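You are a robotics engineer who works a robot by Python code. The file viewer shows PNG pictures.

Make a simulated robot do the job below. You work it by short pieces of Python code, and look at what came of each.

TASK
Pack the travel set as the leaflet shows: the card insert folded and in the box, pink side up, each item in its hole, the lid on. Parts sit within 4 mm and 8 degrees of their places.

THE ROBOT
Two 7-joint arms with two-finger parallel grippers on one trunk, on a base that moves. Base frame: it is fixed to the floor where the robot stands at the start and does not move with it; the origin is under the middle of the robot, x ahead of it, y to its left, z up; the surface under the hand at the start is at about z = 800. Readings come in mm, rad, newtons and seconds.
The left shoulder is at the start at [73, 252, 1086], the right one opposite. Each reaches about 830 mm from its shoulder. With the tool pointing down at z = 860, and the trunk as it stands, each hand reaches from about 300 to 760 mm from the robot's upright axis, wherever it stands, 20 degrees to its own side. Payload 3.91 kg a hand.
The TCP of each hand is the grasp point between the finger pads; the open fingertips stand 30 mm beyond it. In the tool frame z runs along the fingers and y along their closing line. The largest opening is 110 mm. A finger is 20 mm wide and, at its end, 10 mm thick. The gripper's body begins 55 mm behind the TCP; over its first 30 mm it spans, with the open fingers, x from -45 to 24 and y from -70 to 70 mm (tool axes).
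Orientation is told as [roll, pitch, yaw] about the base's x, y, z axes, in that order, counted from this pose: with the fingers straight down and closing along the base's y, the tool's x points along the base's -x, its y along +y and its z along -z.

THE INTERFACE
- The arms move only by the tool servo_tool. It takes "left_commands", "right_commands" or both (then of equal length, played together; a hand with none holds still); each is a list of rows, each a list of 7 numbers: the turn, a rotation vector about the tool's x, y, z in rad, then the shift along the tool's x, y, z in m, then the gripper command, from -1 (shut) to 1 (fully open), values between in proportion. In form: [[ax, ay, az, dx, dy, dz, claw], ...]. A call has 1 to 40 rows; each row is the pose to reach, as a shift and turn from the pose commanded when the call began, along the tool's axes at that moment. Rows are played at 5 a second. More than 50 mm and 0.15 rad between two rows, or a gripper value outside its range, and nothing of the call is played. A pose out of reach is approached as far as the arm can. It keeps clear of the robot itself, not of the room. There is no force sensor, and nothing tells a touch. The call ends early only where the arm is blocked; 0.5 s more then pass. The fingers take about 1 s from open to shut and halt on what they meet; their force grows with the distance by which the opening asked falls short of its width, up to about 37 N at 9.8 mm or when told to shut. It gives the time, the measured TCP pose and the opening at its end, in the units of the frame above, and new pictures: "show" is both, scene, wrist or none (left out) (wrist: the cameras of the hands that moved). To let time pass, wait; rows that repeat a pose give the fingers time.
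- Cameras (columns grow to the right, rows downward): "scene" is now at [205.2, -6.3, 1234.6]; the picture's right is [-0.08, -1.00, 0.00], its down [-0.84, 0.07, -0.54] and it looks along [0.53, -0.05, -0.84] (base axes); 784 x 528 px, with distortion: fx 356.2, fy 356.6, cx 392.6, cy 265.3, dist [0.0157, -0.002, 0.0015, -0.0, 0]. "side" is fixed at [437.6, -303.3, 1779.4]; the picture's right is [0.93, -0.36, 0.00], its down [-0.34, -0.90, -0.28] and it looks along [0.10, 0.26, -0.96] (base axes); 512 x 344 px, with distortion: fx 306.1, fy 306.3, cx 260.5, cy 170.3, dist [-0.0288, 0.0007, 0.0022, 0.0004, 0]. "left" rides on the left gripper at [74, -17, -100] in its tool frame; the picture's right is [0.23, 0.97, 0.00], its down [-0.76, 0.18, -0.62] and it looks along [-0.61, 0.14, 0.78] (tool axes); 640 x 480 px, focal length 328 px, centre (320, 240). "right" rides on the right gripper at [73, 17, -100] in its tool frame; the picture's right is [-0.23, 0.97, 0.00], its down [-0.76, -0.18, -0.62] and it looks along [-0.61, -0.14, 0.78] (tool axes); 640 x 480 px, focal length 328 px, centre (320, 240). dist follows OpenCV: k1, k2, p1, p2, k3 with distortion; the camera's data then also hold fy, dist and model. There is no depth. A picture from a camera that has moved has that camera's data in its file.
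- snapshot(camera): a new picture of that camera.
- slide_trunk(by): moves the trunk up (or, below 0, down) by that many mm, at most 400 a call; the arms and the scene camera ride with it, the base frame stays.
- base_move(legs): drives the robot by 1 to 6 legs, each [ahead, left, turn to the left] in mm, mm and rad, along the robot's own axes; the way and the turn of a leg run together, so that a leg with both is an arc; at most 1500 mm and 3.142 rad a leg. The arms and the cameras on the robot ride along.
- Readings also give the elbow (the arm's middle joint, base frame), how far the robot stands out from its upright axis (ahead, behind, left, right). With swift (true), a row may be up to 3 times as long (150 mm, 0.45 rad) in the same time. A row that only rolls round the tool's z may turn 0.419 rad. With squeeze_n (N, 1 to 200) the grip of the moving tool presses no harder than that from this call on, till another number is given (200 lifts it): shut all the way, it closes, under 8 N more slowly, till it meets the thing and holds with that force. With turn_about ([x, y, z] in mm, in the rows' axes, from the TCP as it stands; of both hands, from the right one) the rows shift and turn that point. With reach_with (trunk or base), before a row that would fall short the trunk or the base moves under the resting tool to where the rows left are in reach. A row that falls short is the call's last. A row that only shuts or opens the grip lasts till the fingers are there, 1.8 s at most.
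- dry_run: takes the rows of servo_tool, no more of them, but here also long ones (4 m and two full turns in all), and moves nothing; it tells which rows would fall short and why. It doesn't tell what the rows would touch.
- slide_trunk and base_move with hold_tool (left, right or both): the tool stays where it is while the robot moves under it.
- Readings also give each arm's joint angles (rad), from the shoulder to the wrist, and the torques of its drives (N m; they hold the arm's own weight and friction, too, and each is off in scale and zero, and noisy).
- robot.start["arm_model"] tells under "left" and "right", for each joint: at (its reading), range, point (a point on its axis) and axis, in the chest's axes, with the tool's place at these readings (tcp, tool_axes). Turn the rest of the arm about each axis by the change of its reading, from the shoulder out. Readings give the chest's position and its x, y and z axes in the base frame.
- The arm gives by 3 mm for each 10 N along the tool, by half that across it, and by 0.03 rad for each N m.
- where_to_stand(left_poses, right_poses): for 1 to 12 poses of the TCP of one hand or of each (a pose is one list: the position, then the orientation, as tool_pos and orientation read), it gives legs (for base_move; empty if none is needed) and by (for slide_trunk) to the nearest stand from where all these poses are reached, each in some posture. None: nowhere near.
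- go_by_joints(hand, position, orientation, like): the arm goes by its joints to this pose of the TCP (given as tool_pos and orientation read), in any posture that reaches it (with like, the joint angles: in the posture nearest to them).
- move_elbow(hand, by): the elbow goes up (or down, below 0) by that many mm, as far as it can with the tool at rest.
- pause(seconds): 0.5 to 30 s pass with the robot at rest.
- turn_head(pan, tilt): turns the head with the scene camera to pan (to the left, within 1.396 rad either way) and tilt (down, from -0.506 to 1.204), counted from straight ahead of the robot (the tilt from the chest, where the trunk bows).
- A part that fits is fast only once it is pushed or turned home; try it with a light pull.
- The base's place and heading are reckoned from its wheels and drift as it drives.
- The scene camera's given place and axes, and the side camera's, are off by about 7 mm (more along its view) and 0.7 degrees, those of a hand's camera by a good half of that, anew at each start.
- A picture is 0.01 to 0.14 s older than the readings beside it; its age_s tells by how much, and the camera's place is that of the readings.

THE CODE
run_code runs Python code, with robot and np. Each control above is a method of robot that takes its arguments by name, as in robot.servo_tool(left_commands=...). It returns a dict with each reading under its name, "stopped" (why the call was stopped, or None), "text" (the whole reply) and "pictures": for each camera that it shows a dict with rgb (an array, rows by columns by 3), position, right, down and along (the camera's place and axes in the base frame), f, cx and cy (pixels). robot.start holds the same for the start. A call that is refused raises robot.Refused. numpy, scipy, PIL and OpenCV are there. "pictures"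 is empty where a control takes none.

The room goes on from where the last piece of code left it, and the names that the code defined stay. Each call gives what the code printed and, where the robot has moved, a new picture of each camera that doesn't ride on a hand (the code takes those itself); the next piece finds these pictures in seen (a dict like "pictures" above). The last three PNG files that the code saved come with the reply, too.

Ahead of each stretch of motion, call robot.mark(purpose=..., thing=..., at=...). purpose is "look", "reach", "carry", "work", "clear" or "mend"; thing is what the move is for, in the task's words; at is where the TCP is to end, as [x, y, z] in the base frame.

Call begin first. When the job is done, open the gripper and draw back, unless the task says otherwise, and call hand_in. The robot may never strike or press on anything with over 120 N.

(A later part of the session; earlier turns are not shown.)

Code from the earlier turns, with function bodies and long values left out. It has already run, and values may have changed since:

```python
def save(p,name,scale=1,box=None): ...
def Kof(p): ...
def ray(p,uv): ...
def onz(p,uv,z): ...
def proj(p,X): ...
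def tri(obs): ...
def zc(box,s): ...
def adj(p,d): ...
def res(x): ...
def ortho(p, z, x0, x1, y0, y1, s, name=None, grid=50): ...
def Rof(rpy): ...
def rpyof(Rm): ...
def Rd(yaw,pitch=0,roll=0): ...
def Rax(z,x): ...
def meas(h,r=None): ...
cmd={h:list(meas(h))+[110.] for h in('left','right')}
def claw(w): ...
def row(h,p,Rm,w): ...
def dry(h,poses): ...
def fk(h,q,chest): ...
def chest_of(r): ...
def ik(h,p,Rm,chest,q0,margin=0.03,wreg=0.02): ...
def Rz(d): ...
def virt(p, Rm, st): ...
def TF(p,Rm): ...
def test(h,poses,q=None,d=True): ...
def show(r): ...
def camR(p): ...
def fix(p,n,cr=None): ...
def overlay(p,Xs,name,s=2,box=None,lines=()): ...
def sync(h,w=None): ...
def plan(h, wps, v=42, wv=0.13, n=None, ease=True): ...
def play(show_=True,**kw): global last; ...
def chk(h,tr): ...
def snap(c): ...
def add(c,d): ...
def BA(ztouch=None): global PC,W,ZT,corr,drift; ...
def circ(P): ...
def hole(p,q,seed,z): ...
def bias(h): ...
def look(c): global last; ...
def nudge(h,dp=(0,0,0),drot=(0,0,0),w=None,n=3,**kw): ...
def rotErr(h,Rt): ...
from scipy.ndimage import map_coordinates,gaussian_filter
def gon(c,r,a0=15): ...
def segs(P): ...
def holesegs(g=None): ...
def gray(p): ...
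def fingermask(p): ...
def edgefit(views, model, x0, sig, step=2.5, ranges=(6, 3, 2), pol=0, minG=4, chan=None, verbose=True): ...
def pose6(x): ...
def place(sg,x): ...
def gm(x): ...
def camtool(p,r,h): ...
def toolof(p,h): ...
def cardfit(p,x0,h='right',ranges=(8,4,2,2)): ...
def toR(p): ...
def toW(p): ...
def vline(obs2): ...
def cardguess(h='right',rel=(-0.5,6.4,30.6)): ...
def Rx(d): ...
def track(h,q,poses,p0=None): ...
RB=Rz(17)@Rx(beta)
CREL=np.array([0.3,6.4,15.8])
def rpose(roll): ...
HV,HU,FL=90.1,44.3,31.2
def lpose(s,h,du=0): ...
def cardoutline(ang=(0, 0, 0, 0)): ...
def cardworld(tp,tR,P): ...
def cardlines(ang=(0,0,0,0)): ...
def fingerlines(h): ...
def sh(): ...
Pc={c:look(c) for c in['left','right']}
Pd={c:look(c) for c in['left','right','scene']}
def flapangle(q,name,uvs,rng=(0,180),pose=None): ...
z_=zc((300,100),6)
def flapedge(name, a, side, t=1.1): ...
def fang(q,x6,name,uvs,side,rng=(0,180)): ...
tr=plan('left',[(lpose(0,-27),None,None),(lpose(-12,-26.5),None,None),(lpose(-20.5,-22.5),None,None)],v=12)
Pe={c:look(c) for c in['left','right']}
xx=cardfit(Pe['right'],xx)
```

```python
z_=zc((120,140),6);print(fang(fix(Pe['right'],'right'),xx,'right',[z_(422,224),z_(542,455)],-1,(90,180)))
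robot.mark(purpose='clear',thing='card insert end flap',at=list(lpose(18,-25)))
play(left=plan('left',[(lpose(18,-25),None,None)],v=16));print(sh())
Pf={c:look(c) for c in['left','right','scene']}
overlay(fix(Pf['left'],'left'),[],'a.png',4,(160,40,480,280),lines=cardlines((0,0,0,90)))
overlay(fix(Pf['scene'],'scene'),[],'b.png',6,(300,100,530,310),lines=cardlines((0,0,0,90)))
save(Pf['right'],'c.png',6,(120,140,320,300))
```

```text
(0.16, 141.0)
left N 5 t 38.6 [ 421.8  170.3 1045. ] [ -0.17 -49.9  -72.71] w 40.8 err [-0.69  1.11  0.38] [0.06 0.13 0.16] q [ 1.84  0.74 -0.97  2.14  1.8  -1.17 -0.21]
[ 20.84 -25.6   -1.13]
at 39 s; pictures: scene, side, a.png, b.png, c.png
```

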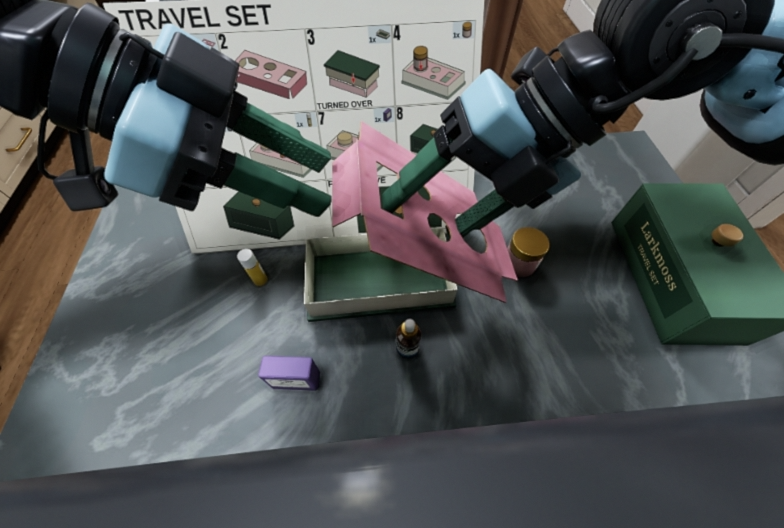

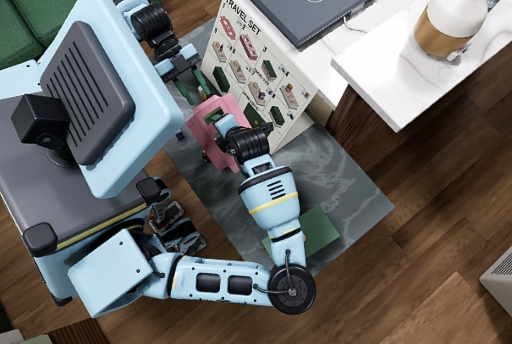

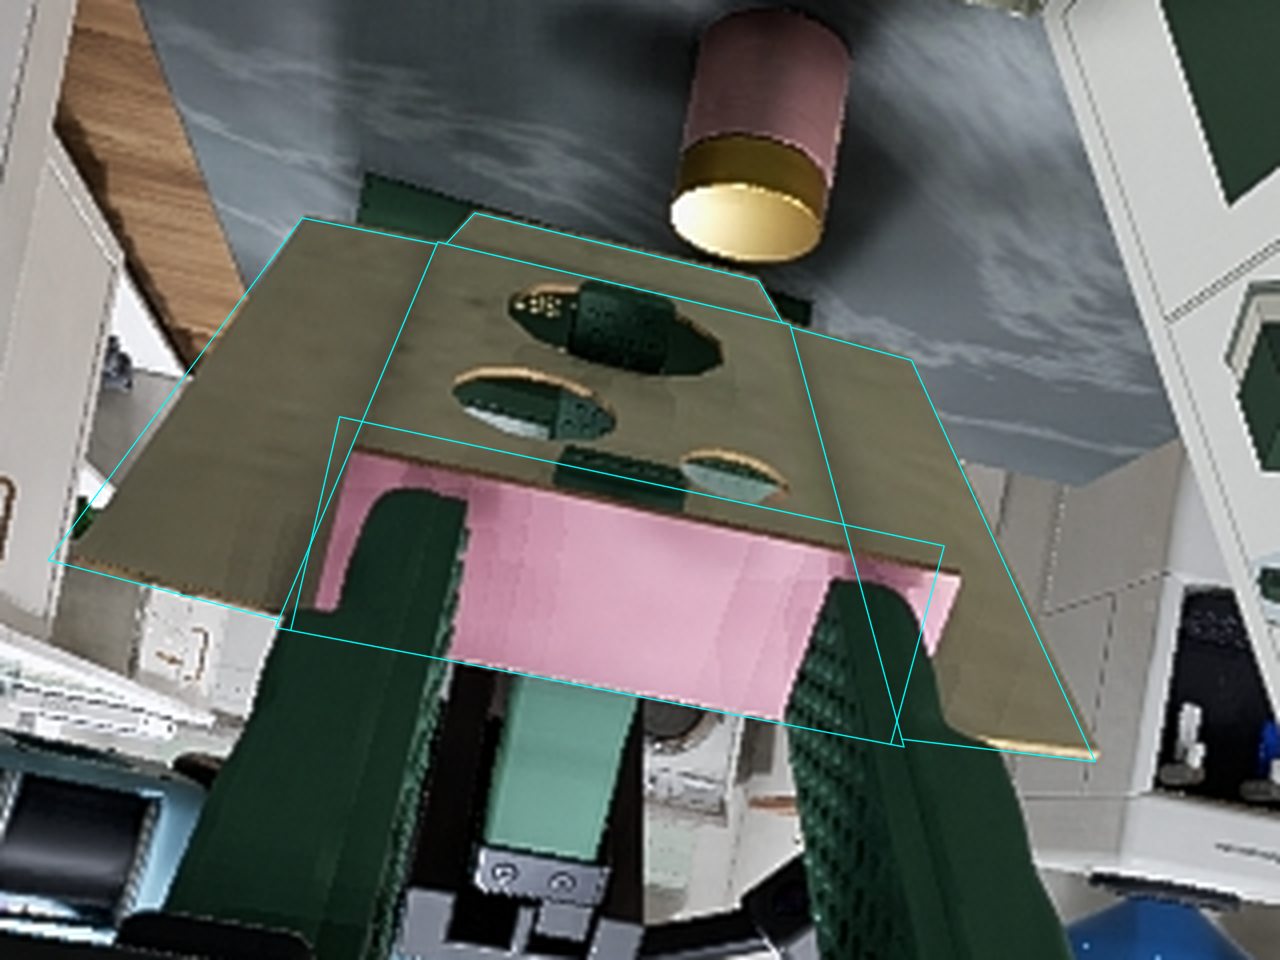

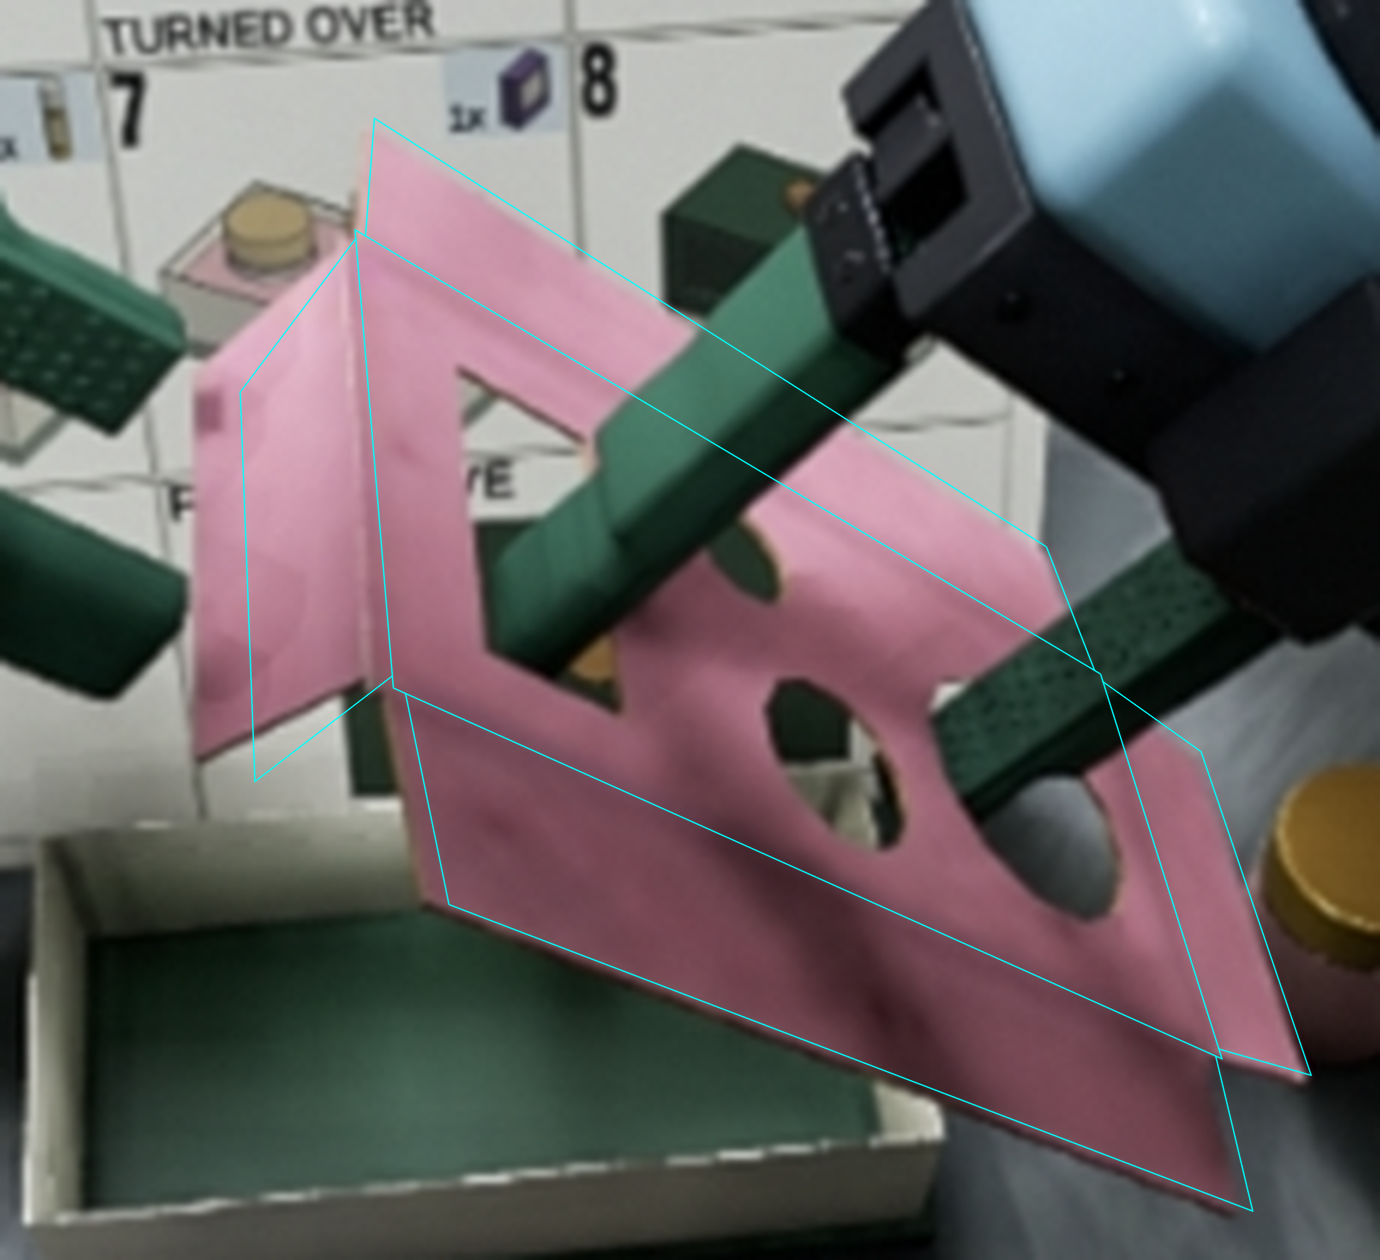

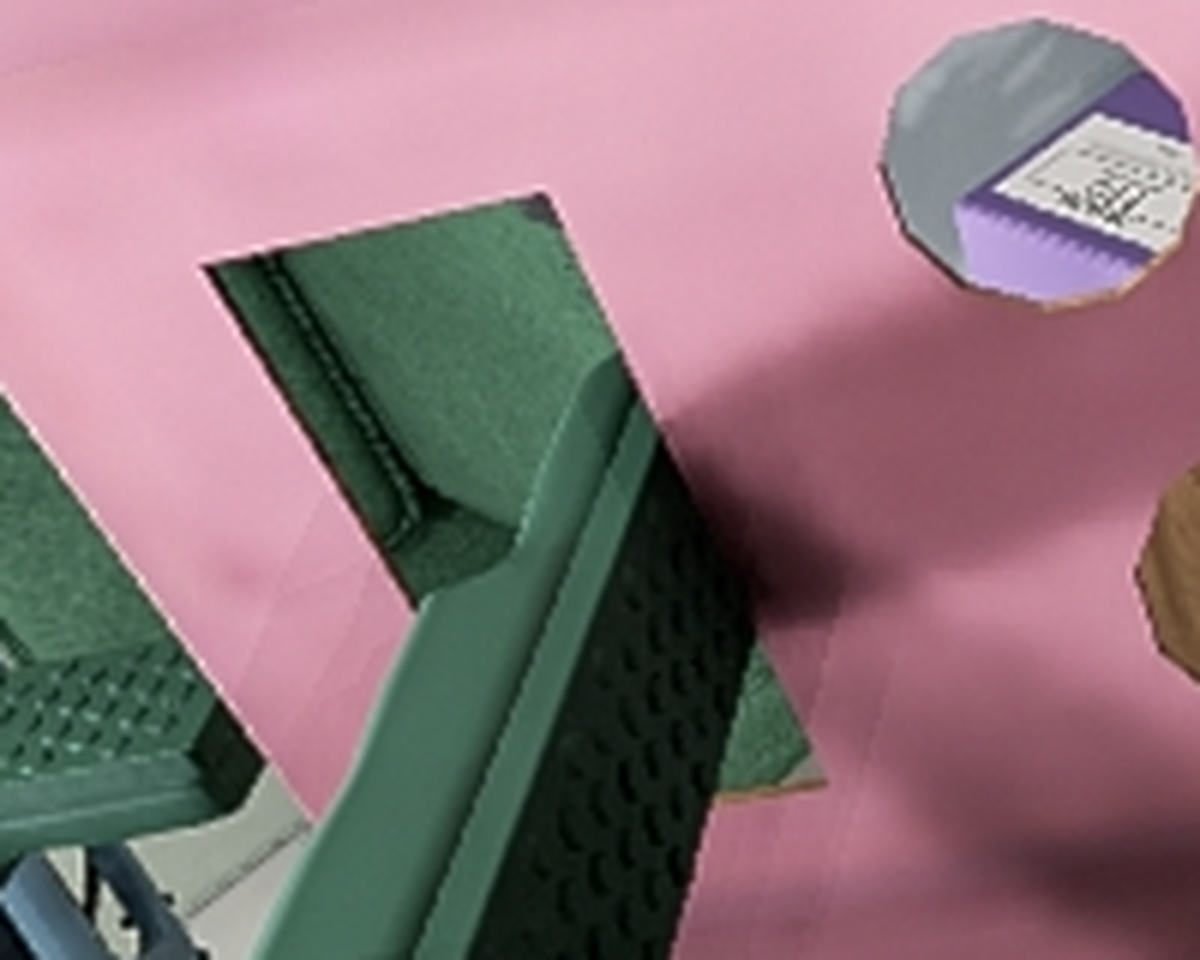

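```python
def flappoly(name,a,side,t=1.1):
    e=flapedge(name,a,side,t);r=np.radians(a);o=side*t/2*np.sin(r);z=-t/2+side*t/2*np.cos(r)
    if name in('near','far'):
        sg=-1 if name=='near' else 1;h=np.array([(sg*(HU+o),-88.2,z),(sg*(HU+o),88.2,z)])
    else:
        sg=1 if name=='left' else -1;h=np.array([(-42.3,sg*(HV+o),z),(42.3,sg*(HV+o),z)])
    return [h[0],e[0],e[1],h[1]]
FN=['near','far','left','right']
def pinkch(p):
    im=p['rgb'].astype(float);return gaussian_filter((im[...,0]-im[...,1])/(im.sum(2)+60)*600+.25*im[...,0],.5)
def x6now():
    tp,tR=meas('right');return np.r_[tp+tR@CREL,np.degrees(rpyof(tR))]
def fitflaps(p,cam,a0,free,side,chan=None,names=FN,holes=True,name=None,box=None,s=4,ranges=(5,3,2,2),mask=True):
    q=fix(p,cam)
    def model(x):
        sg=[(a+[0,0,(side-1)*.55],b+[0,0,(side-1)*.55]) for a,b in holesegs()] if holes else []
        for i,k in enumerate(FN):
            if k in names: sg+=segs(flappoly(k,x[6+i],side if (x[6+i]<30 or side==1) else 1))
        return place(sg,x[:6])
    x=edgefit([(q,fingermask(p) if mask else None)],model,np.r_[x6now(),a0],[3,3,3,1,1,1]+[20 if f else .3 for f in free],ranges=ranges,chan=chan)
    if name: overlay(q,[],name,s,box,lines=[np.array(sg[:2]) for sg in model(x)])
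    print(cam,'dpose',x[:6]-x6now(),'angles',x[6:]);return x
fitflaps(Pd['scene'],'scene',[0,0,0,58],[0,0,0,1],1,pinkch)
fitflaps(Pf['scene'],'scene',[0,0,0,77],[0,0,0,1],1,pinkch,name='a.png',box=(300,100,530,310),s=5)
fitflaps(Pf['left'],'left',[0,0,0,77],[0,0,0,1],-1,name='b.png',box=(160,40,480,280),holes=False);
```

```text
n 315 med px 0.27
scene dpose [ 0.66  1.76 -1.22  0.25 -0.78  0.02] angles [-1.4   4.37 -1.99 59.95]
n 316 med px 0.26
scene dpose [ 0.87  1.76 -1.52  0.26 -0.78  0.07] angles [-1.42  4.71 -2.19 77.17]
n 220 med px 0.09
left dpose [ 1.93 -2.48 -0.81 -0.09 -0.35 -0.55] angles [-0.1   0.03  0.14 77.37]
at 39 s; pictures: a.png, b.png
```

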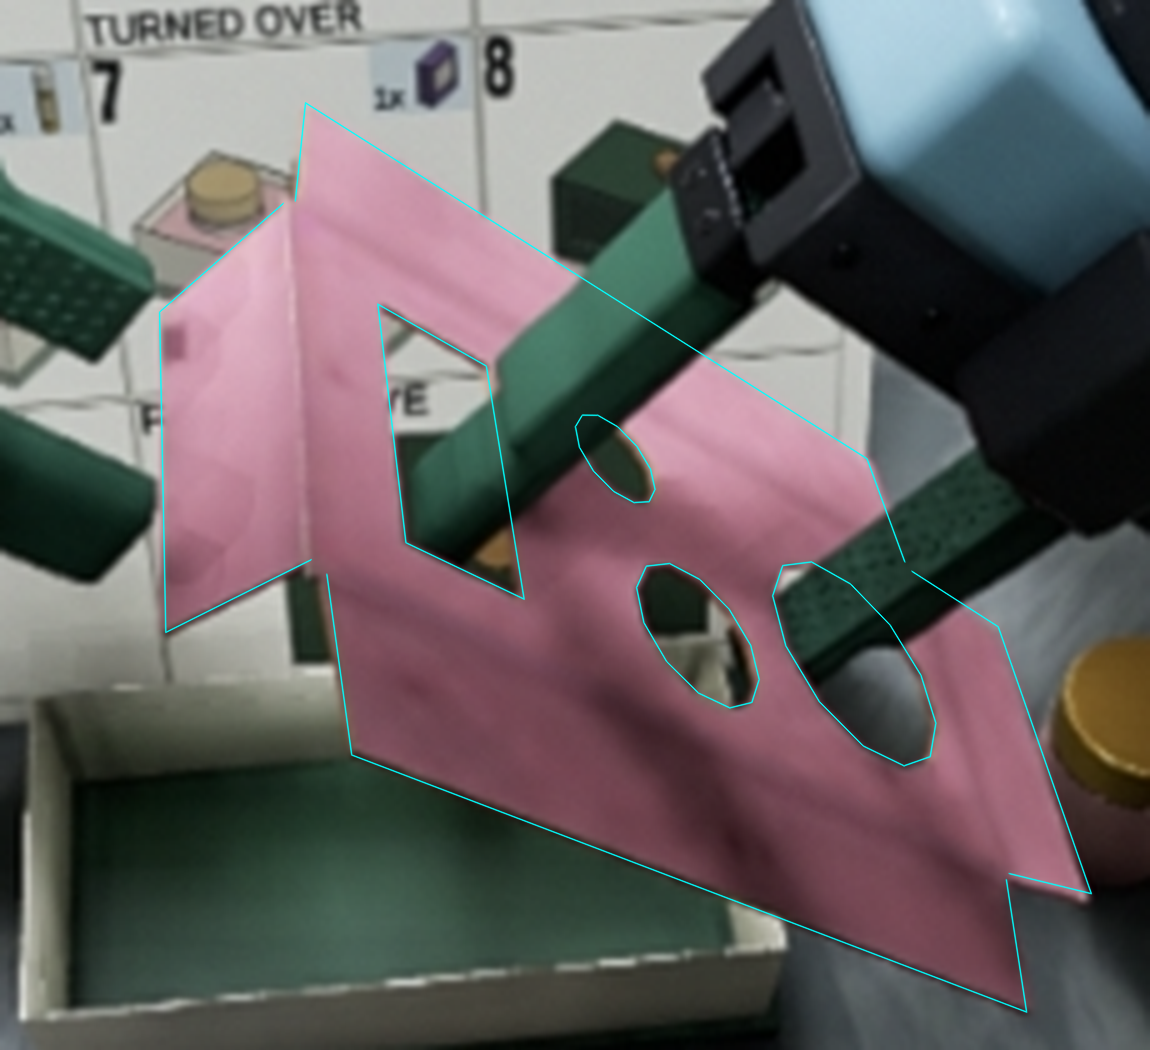

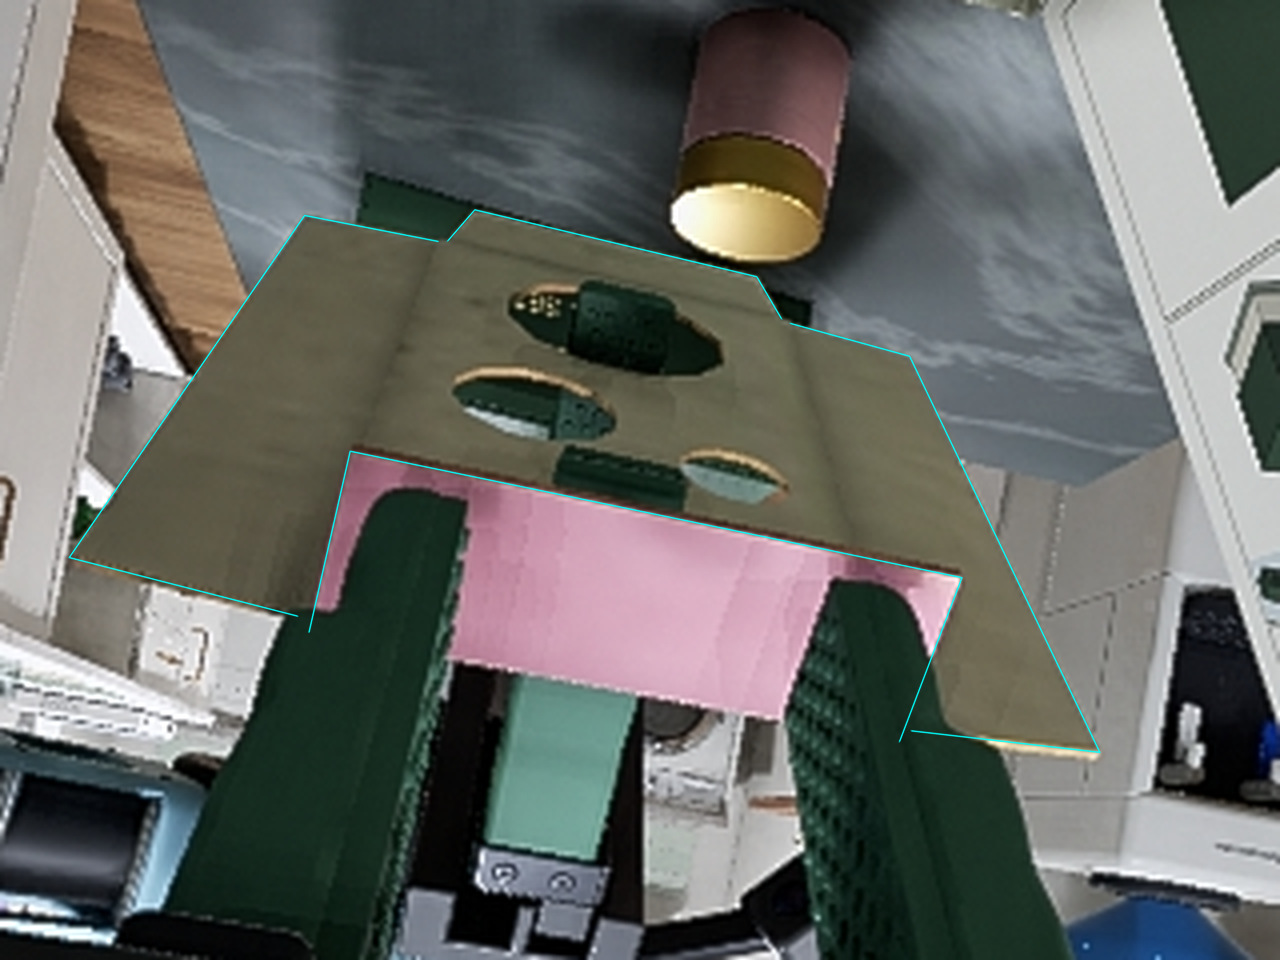

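```python
robot.mark(purpose='work',thing='card insert end flap',at=list(lpose(-26,-13.4)))
tr=plan('left',[(lpose(-5,-27),None,None),(lpose(-20,-23),None,None),(lpose(-25,-17),None,None),(lpose(-26,-13.4),None,None)],v=11)
play(left=tr);print(sh())
Pg={c:look(c) for c in['left','right','scene']}
save(Pg['left'],'a.png',4,(160,60,480,300));save(Pg['right'],'b.png',4,(0,120,320,340));save(Pg['scene'],'c.png',8,(280,110,430,260))
xx=cardfit(Pg['right'],xx)
```

```text
left N 7 t 40.3 [ 435.3  130.4 1022.6] [ -0.17 -49.45 -72.71] w 40.8 err [ 0.78  0.57 -2.62] [0.5  0.27 0.16] q [ 1.83  0.64 -1.06  2.12  1.68 -1.12 -0.15]
[-27.16 -17.87   0.36]
n 118 med px 0.2
card [ 458.47   49.91  974.74  -40.33   -0.12 -163.78] in tool [ 0.4   6.42 17.03] [ 0.16  0.55 -0.66] tool [459.94  43.9  991.86]
at 40 s; pictures: scene, side, a.png, b.png, c.png
```

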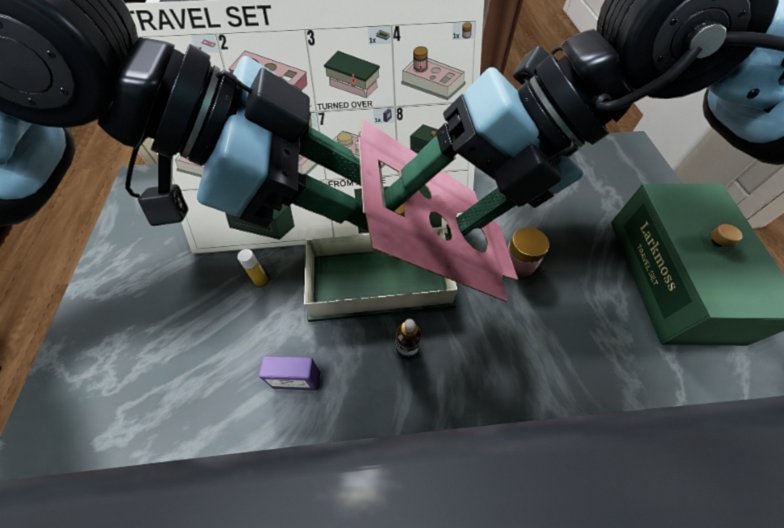

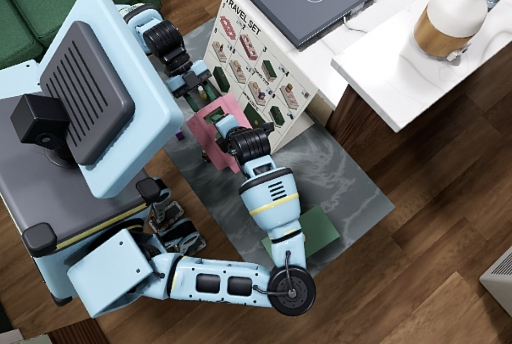

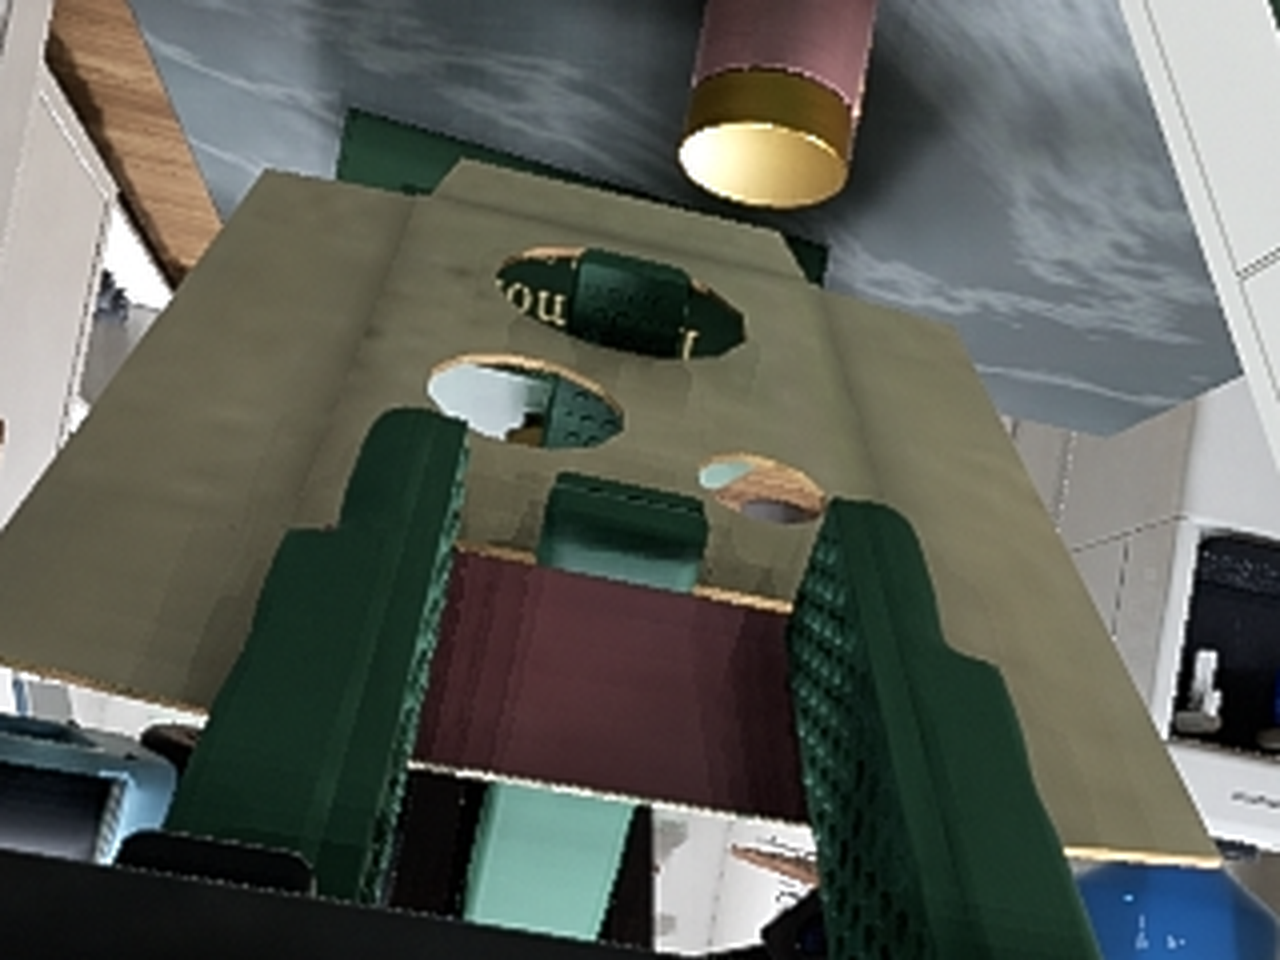

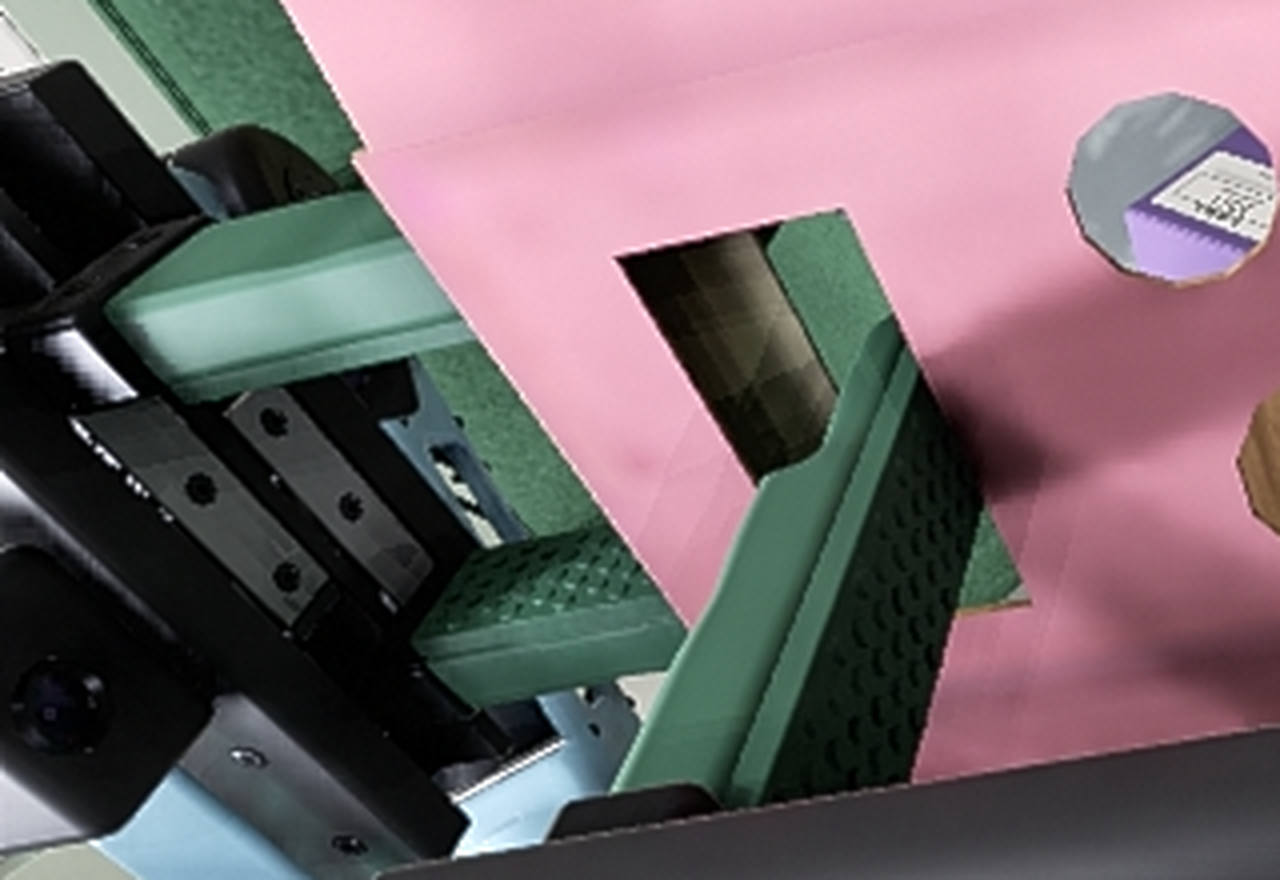

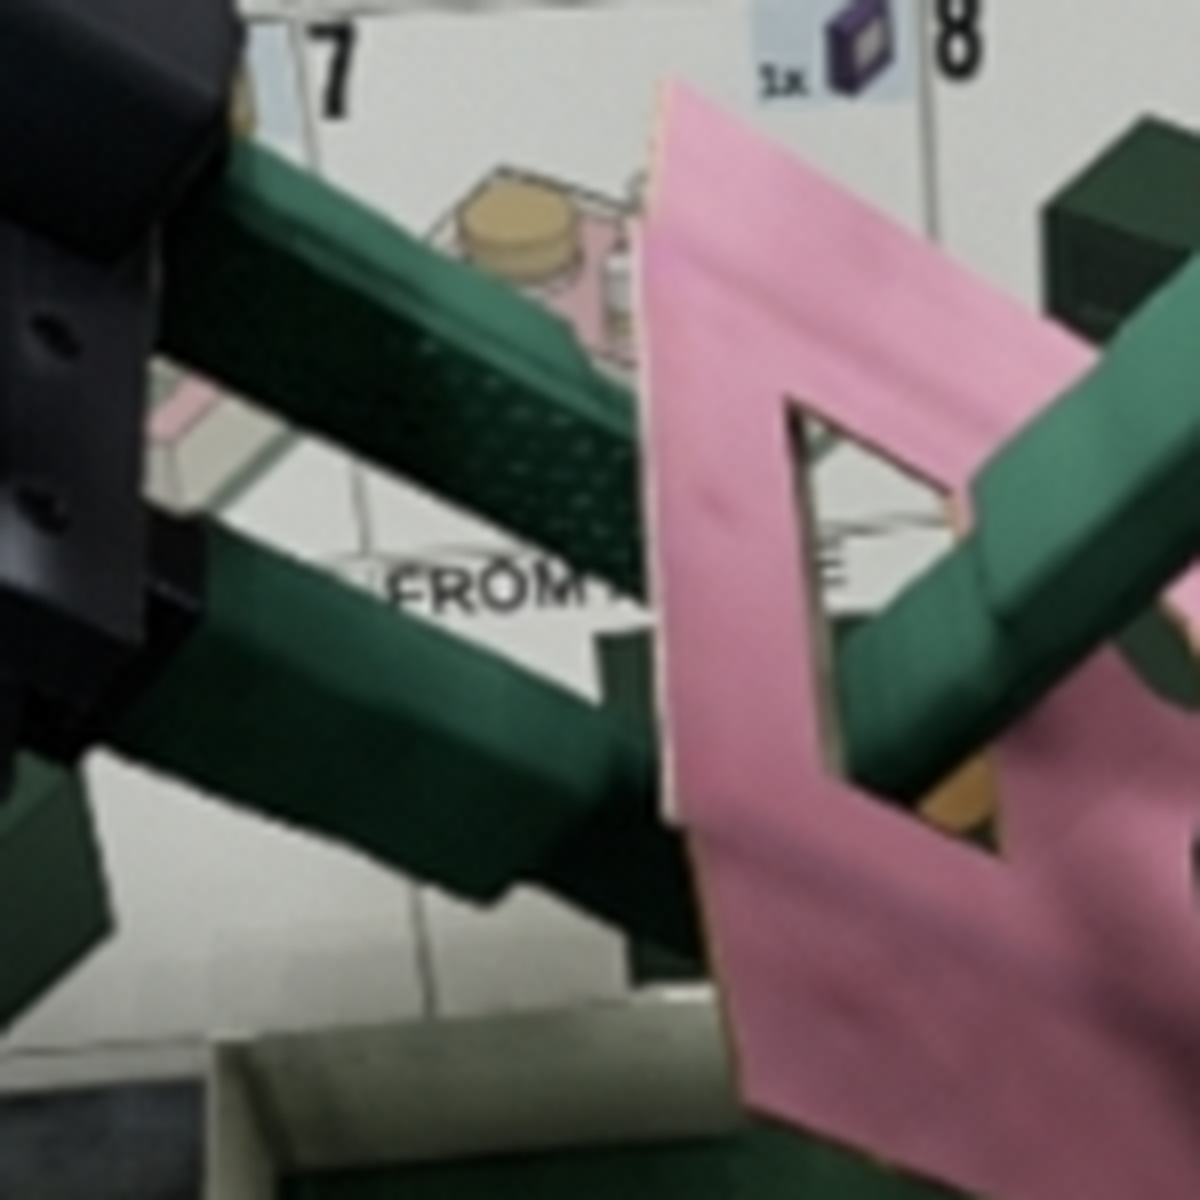

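```python
robot.mark(purpose='clear',thing='card insert end flap',at=list(lpose(18,-25)))
play(left=plan('left',[(lpose(-22,-21),None,None),(lpose(18,-25),None,None)],v=16));print(sh())
Ph={c:look(c) for c in['left','right','scene']}
fitflaps(Ph['scene'],'scene',[0,0,0,86],[0,0,0,1],1,pinkch,name='a.png',box=(300,100,530,310),s=5)
fitflaps(Ph['left'],'left',[0,0,0,86],[0,0,0,1],-1,name='b.png',box=(160,40,480,280),holes=False);
```

```text
left N 6 t 41.9 [ 422.1  170.1 1045.9] [ -0.11 -49.73 -72.77] w 40.8 err [-0.39  0.91  1.28] [0.23 0.15 0.15] q [ 1.83  0.74 -0.97  2.14  1.8  -1.17 -0.21]
[ 18.23 -24.04  -0.08]
n 332 med px 0.32
scene dpose [ 1.26 -0.85 -1.92  0.41 -0.66 -0.45] angles [-0.14  1.96 -0.29 86.27]
n 221 med px 0.11
left dpose [ 2.77 -2.97 -1.14 -0.04 -0.61 -0.5 ] angles [-0.    0.12  0.39 87.31]
at 42 s; pictures: scene, side, a.png, b.png
```

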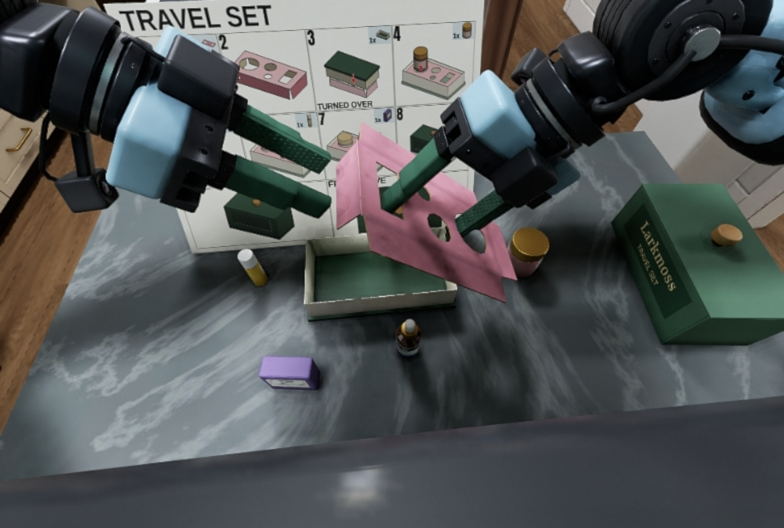

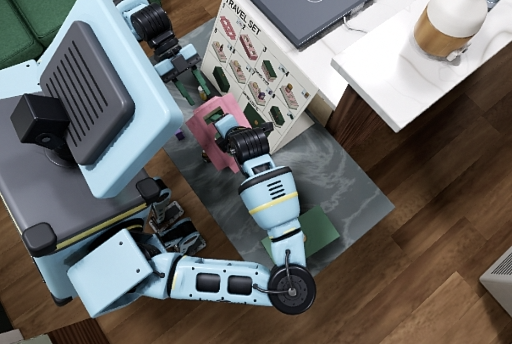

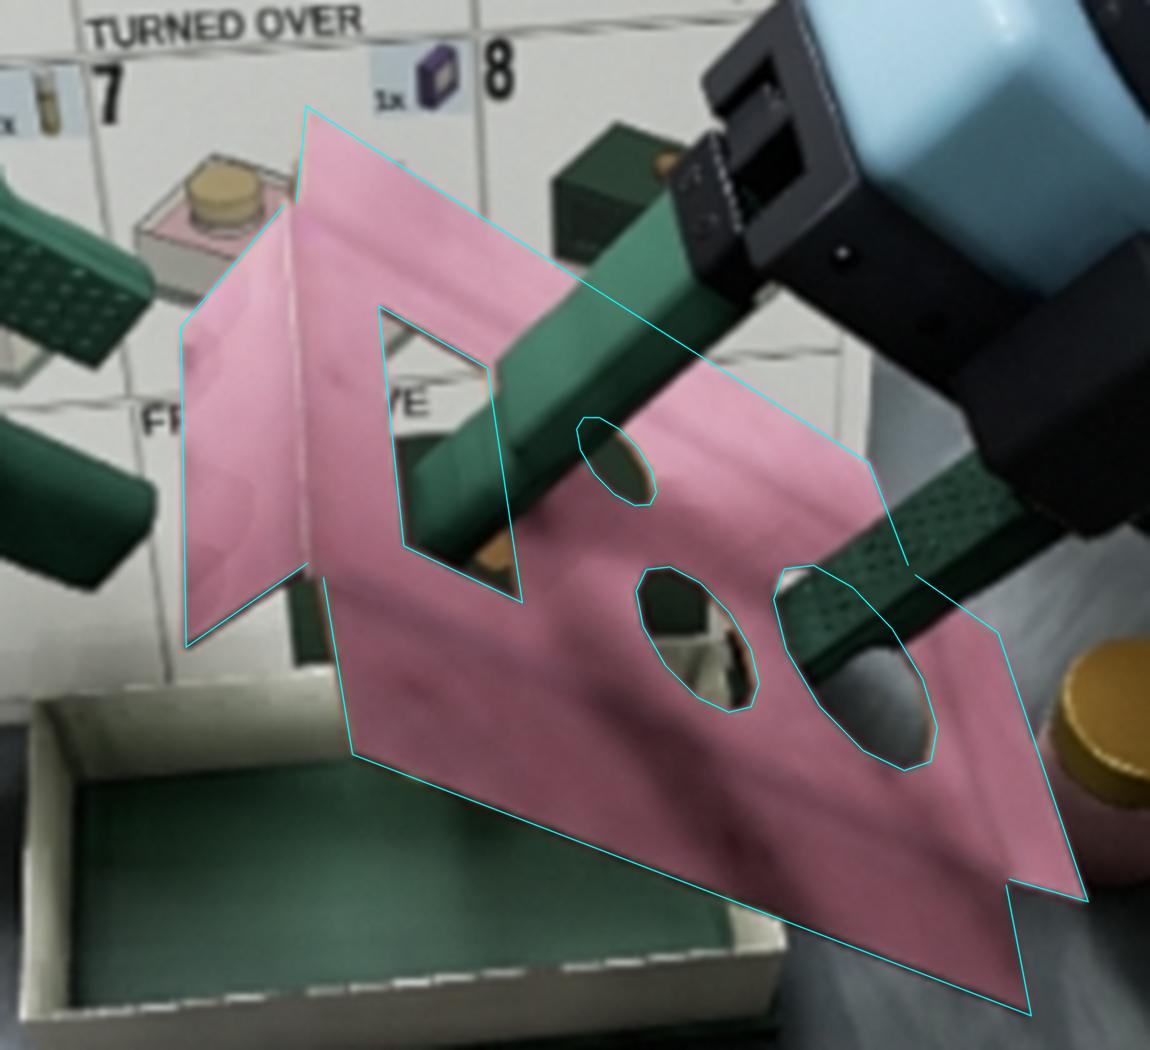

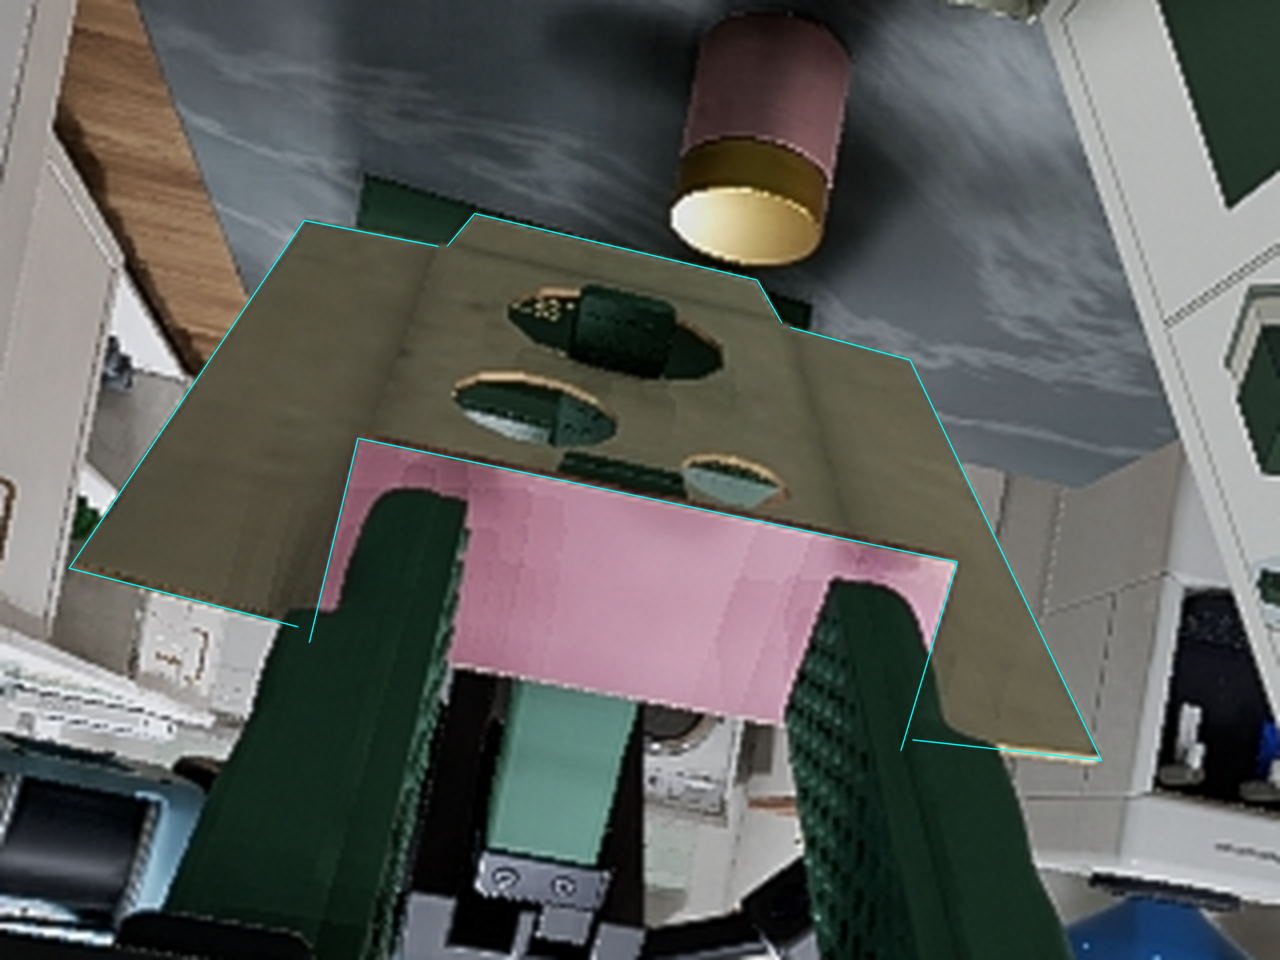

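```python
pR0,RR0,wR=cmd['right']
RR1=RB@Rd(0);Cc=pR0+RR1@CREL
robot.mark(purpose='reach',thing='card insert end flap',at=list(lpose(18,21)))
trL=plan('left',[(lpose(16,-5),None,None),(lpose(18,26),None,None)],n=4)
fr=[0,0,.03,.10,.20,.31,.42,.53,.64,.75,.85,.93,.98,1.]
trR=[(pR0,RB@Rd(-180+180*f),wR) for f in fr]
trL=trL+[trL[-1]]*(len(trR)-len(trL))
play(left=trL,right=trR);print(sh())
Pi={c:look(c) for c in['left','right','scene']}
xx=cardfit(Pi['right'],cardguess(rel=(.3,6.4,17.2)))
overlay(fix(Pi['left'],'left'),[],'a.png',2,lines=cardlines((0,0,0,87)))
```

```text
left N 14 t 45.1 [ 429.1  145.9 1092.5] [ -0.11 -49.73 -72.65] w 40.8 err [ 0.47 -1.14  0.59] [0.23 0.15 0.26] q [ 1.96  0.65 -0.97  2.07  1.83 -1.21 -0.13]
right N 14 t 45.1 [458.6  46.8 991.1] [39.88  0.06 16.96] w 75.8 err [-0.76 -0.74 -0.12] [-0.13  0.02 -0.04] q [ 1.91  0.81 -1.17  2.16 -1.37  1.18 -1.84]
[17.92 26.89  1.14]
n 89 med px 0.18
card [454.01  62.16 982.8   40.1    0.94  16.6 ] in tool [ 0.53  6.54 16.79] [ 0.08  0.44 -0.72] tool [459.12  47.2  991.46]
at 45 s; pictures: scene, side, a.png
```

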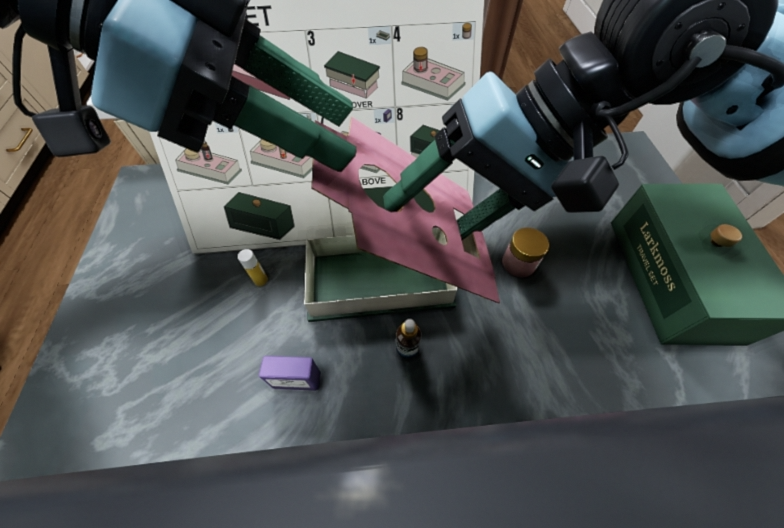

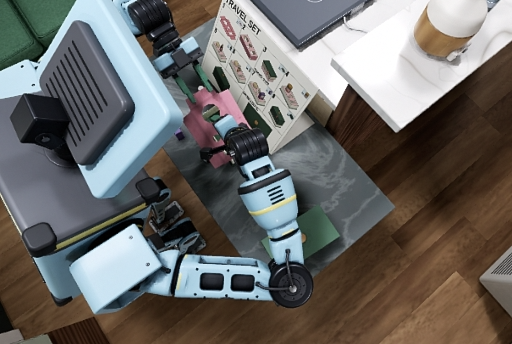

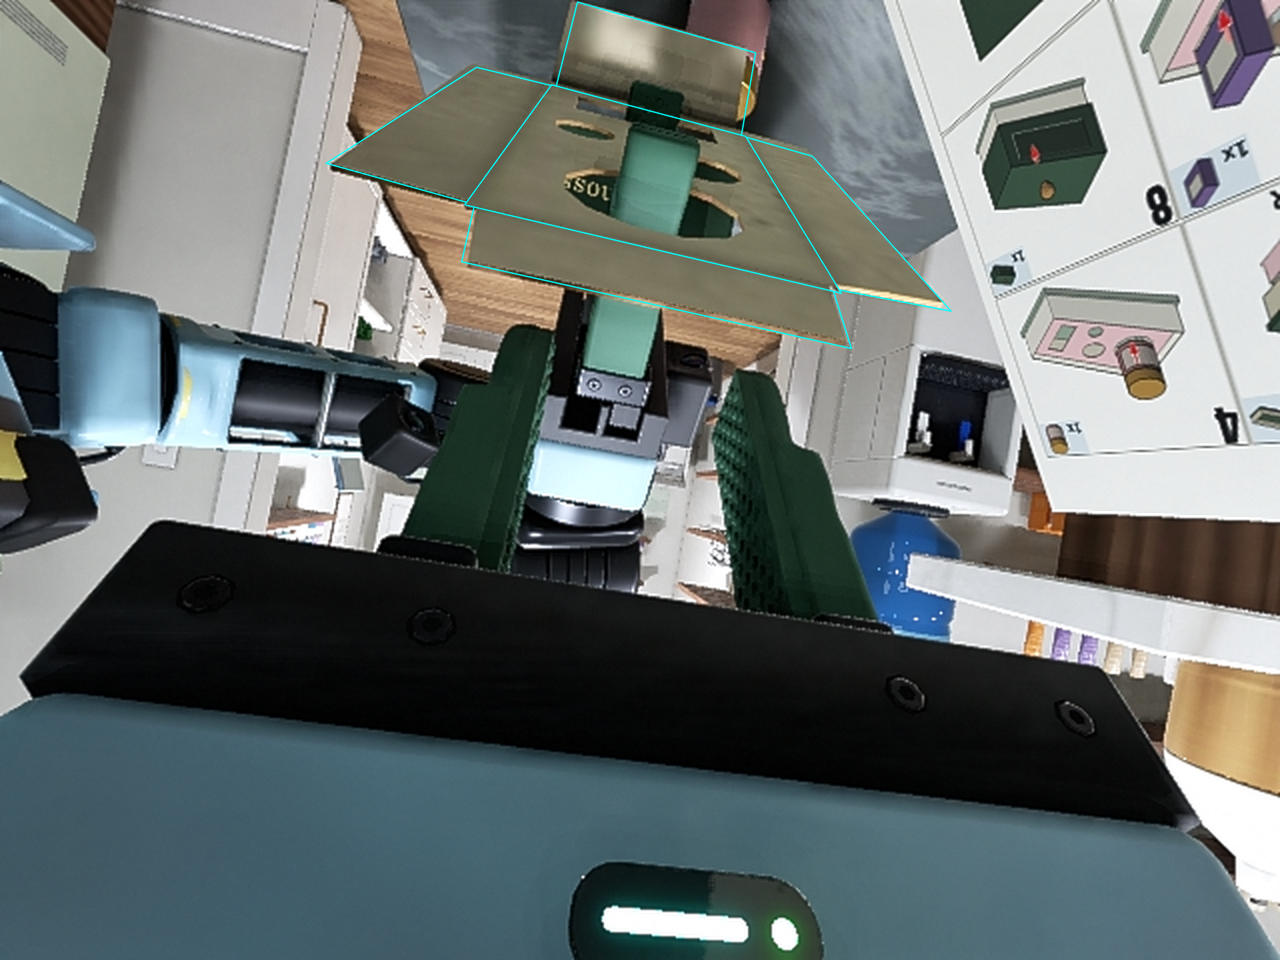

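```python
robot.mark(purpose='work',thing='card insert end flap',at=list(lpose(-26,-14)))
tr=plan('left',[(lpose(15,-1),None,None),(lpose(13,-14),None,None),(lpose(6,-23),None,None),(lpose(-6,-27),None,None),(lpose(-19,-23),None,None),(lpose(-24,-17.5),None,None),(lpose(-25.5,-14.2),None,None)],v=11)
play(left=tr);print(sh(),meas('right')[0]-cmd['right'][0])
Pj={c:look(c) for c in['left','right']}
save(Pj['left'],'a.png',4,(160,60,480,300))
xx=cardfit(Pj['right'],xx)
```

```text
left N 11 t 47.7 [ 431.1  140.3 1031.7] [ -0.17 -49.56 -72.65] w 40.8 err [ 0.28  0.41 -1.46] [0.39 0.24 0.22] q [ 1.84  0.67 -1.03  2.13  1.72 -1.13 -0.16]
[-25.63 -17.08   0.68] [ 0.14 -1.34  0.58]
n 107 med px 0.16
card [455.19  61.39 984.27  40.4    0.94  16.6 ] in tool [ 0.43  6.51 16.96] [ 0.06  0.37 -0.73] tool [460.26  46.27 992.98]
at 48 s; pictures: scene, side, a.png
```

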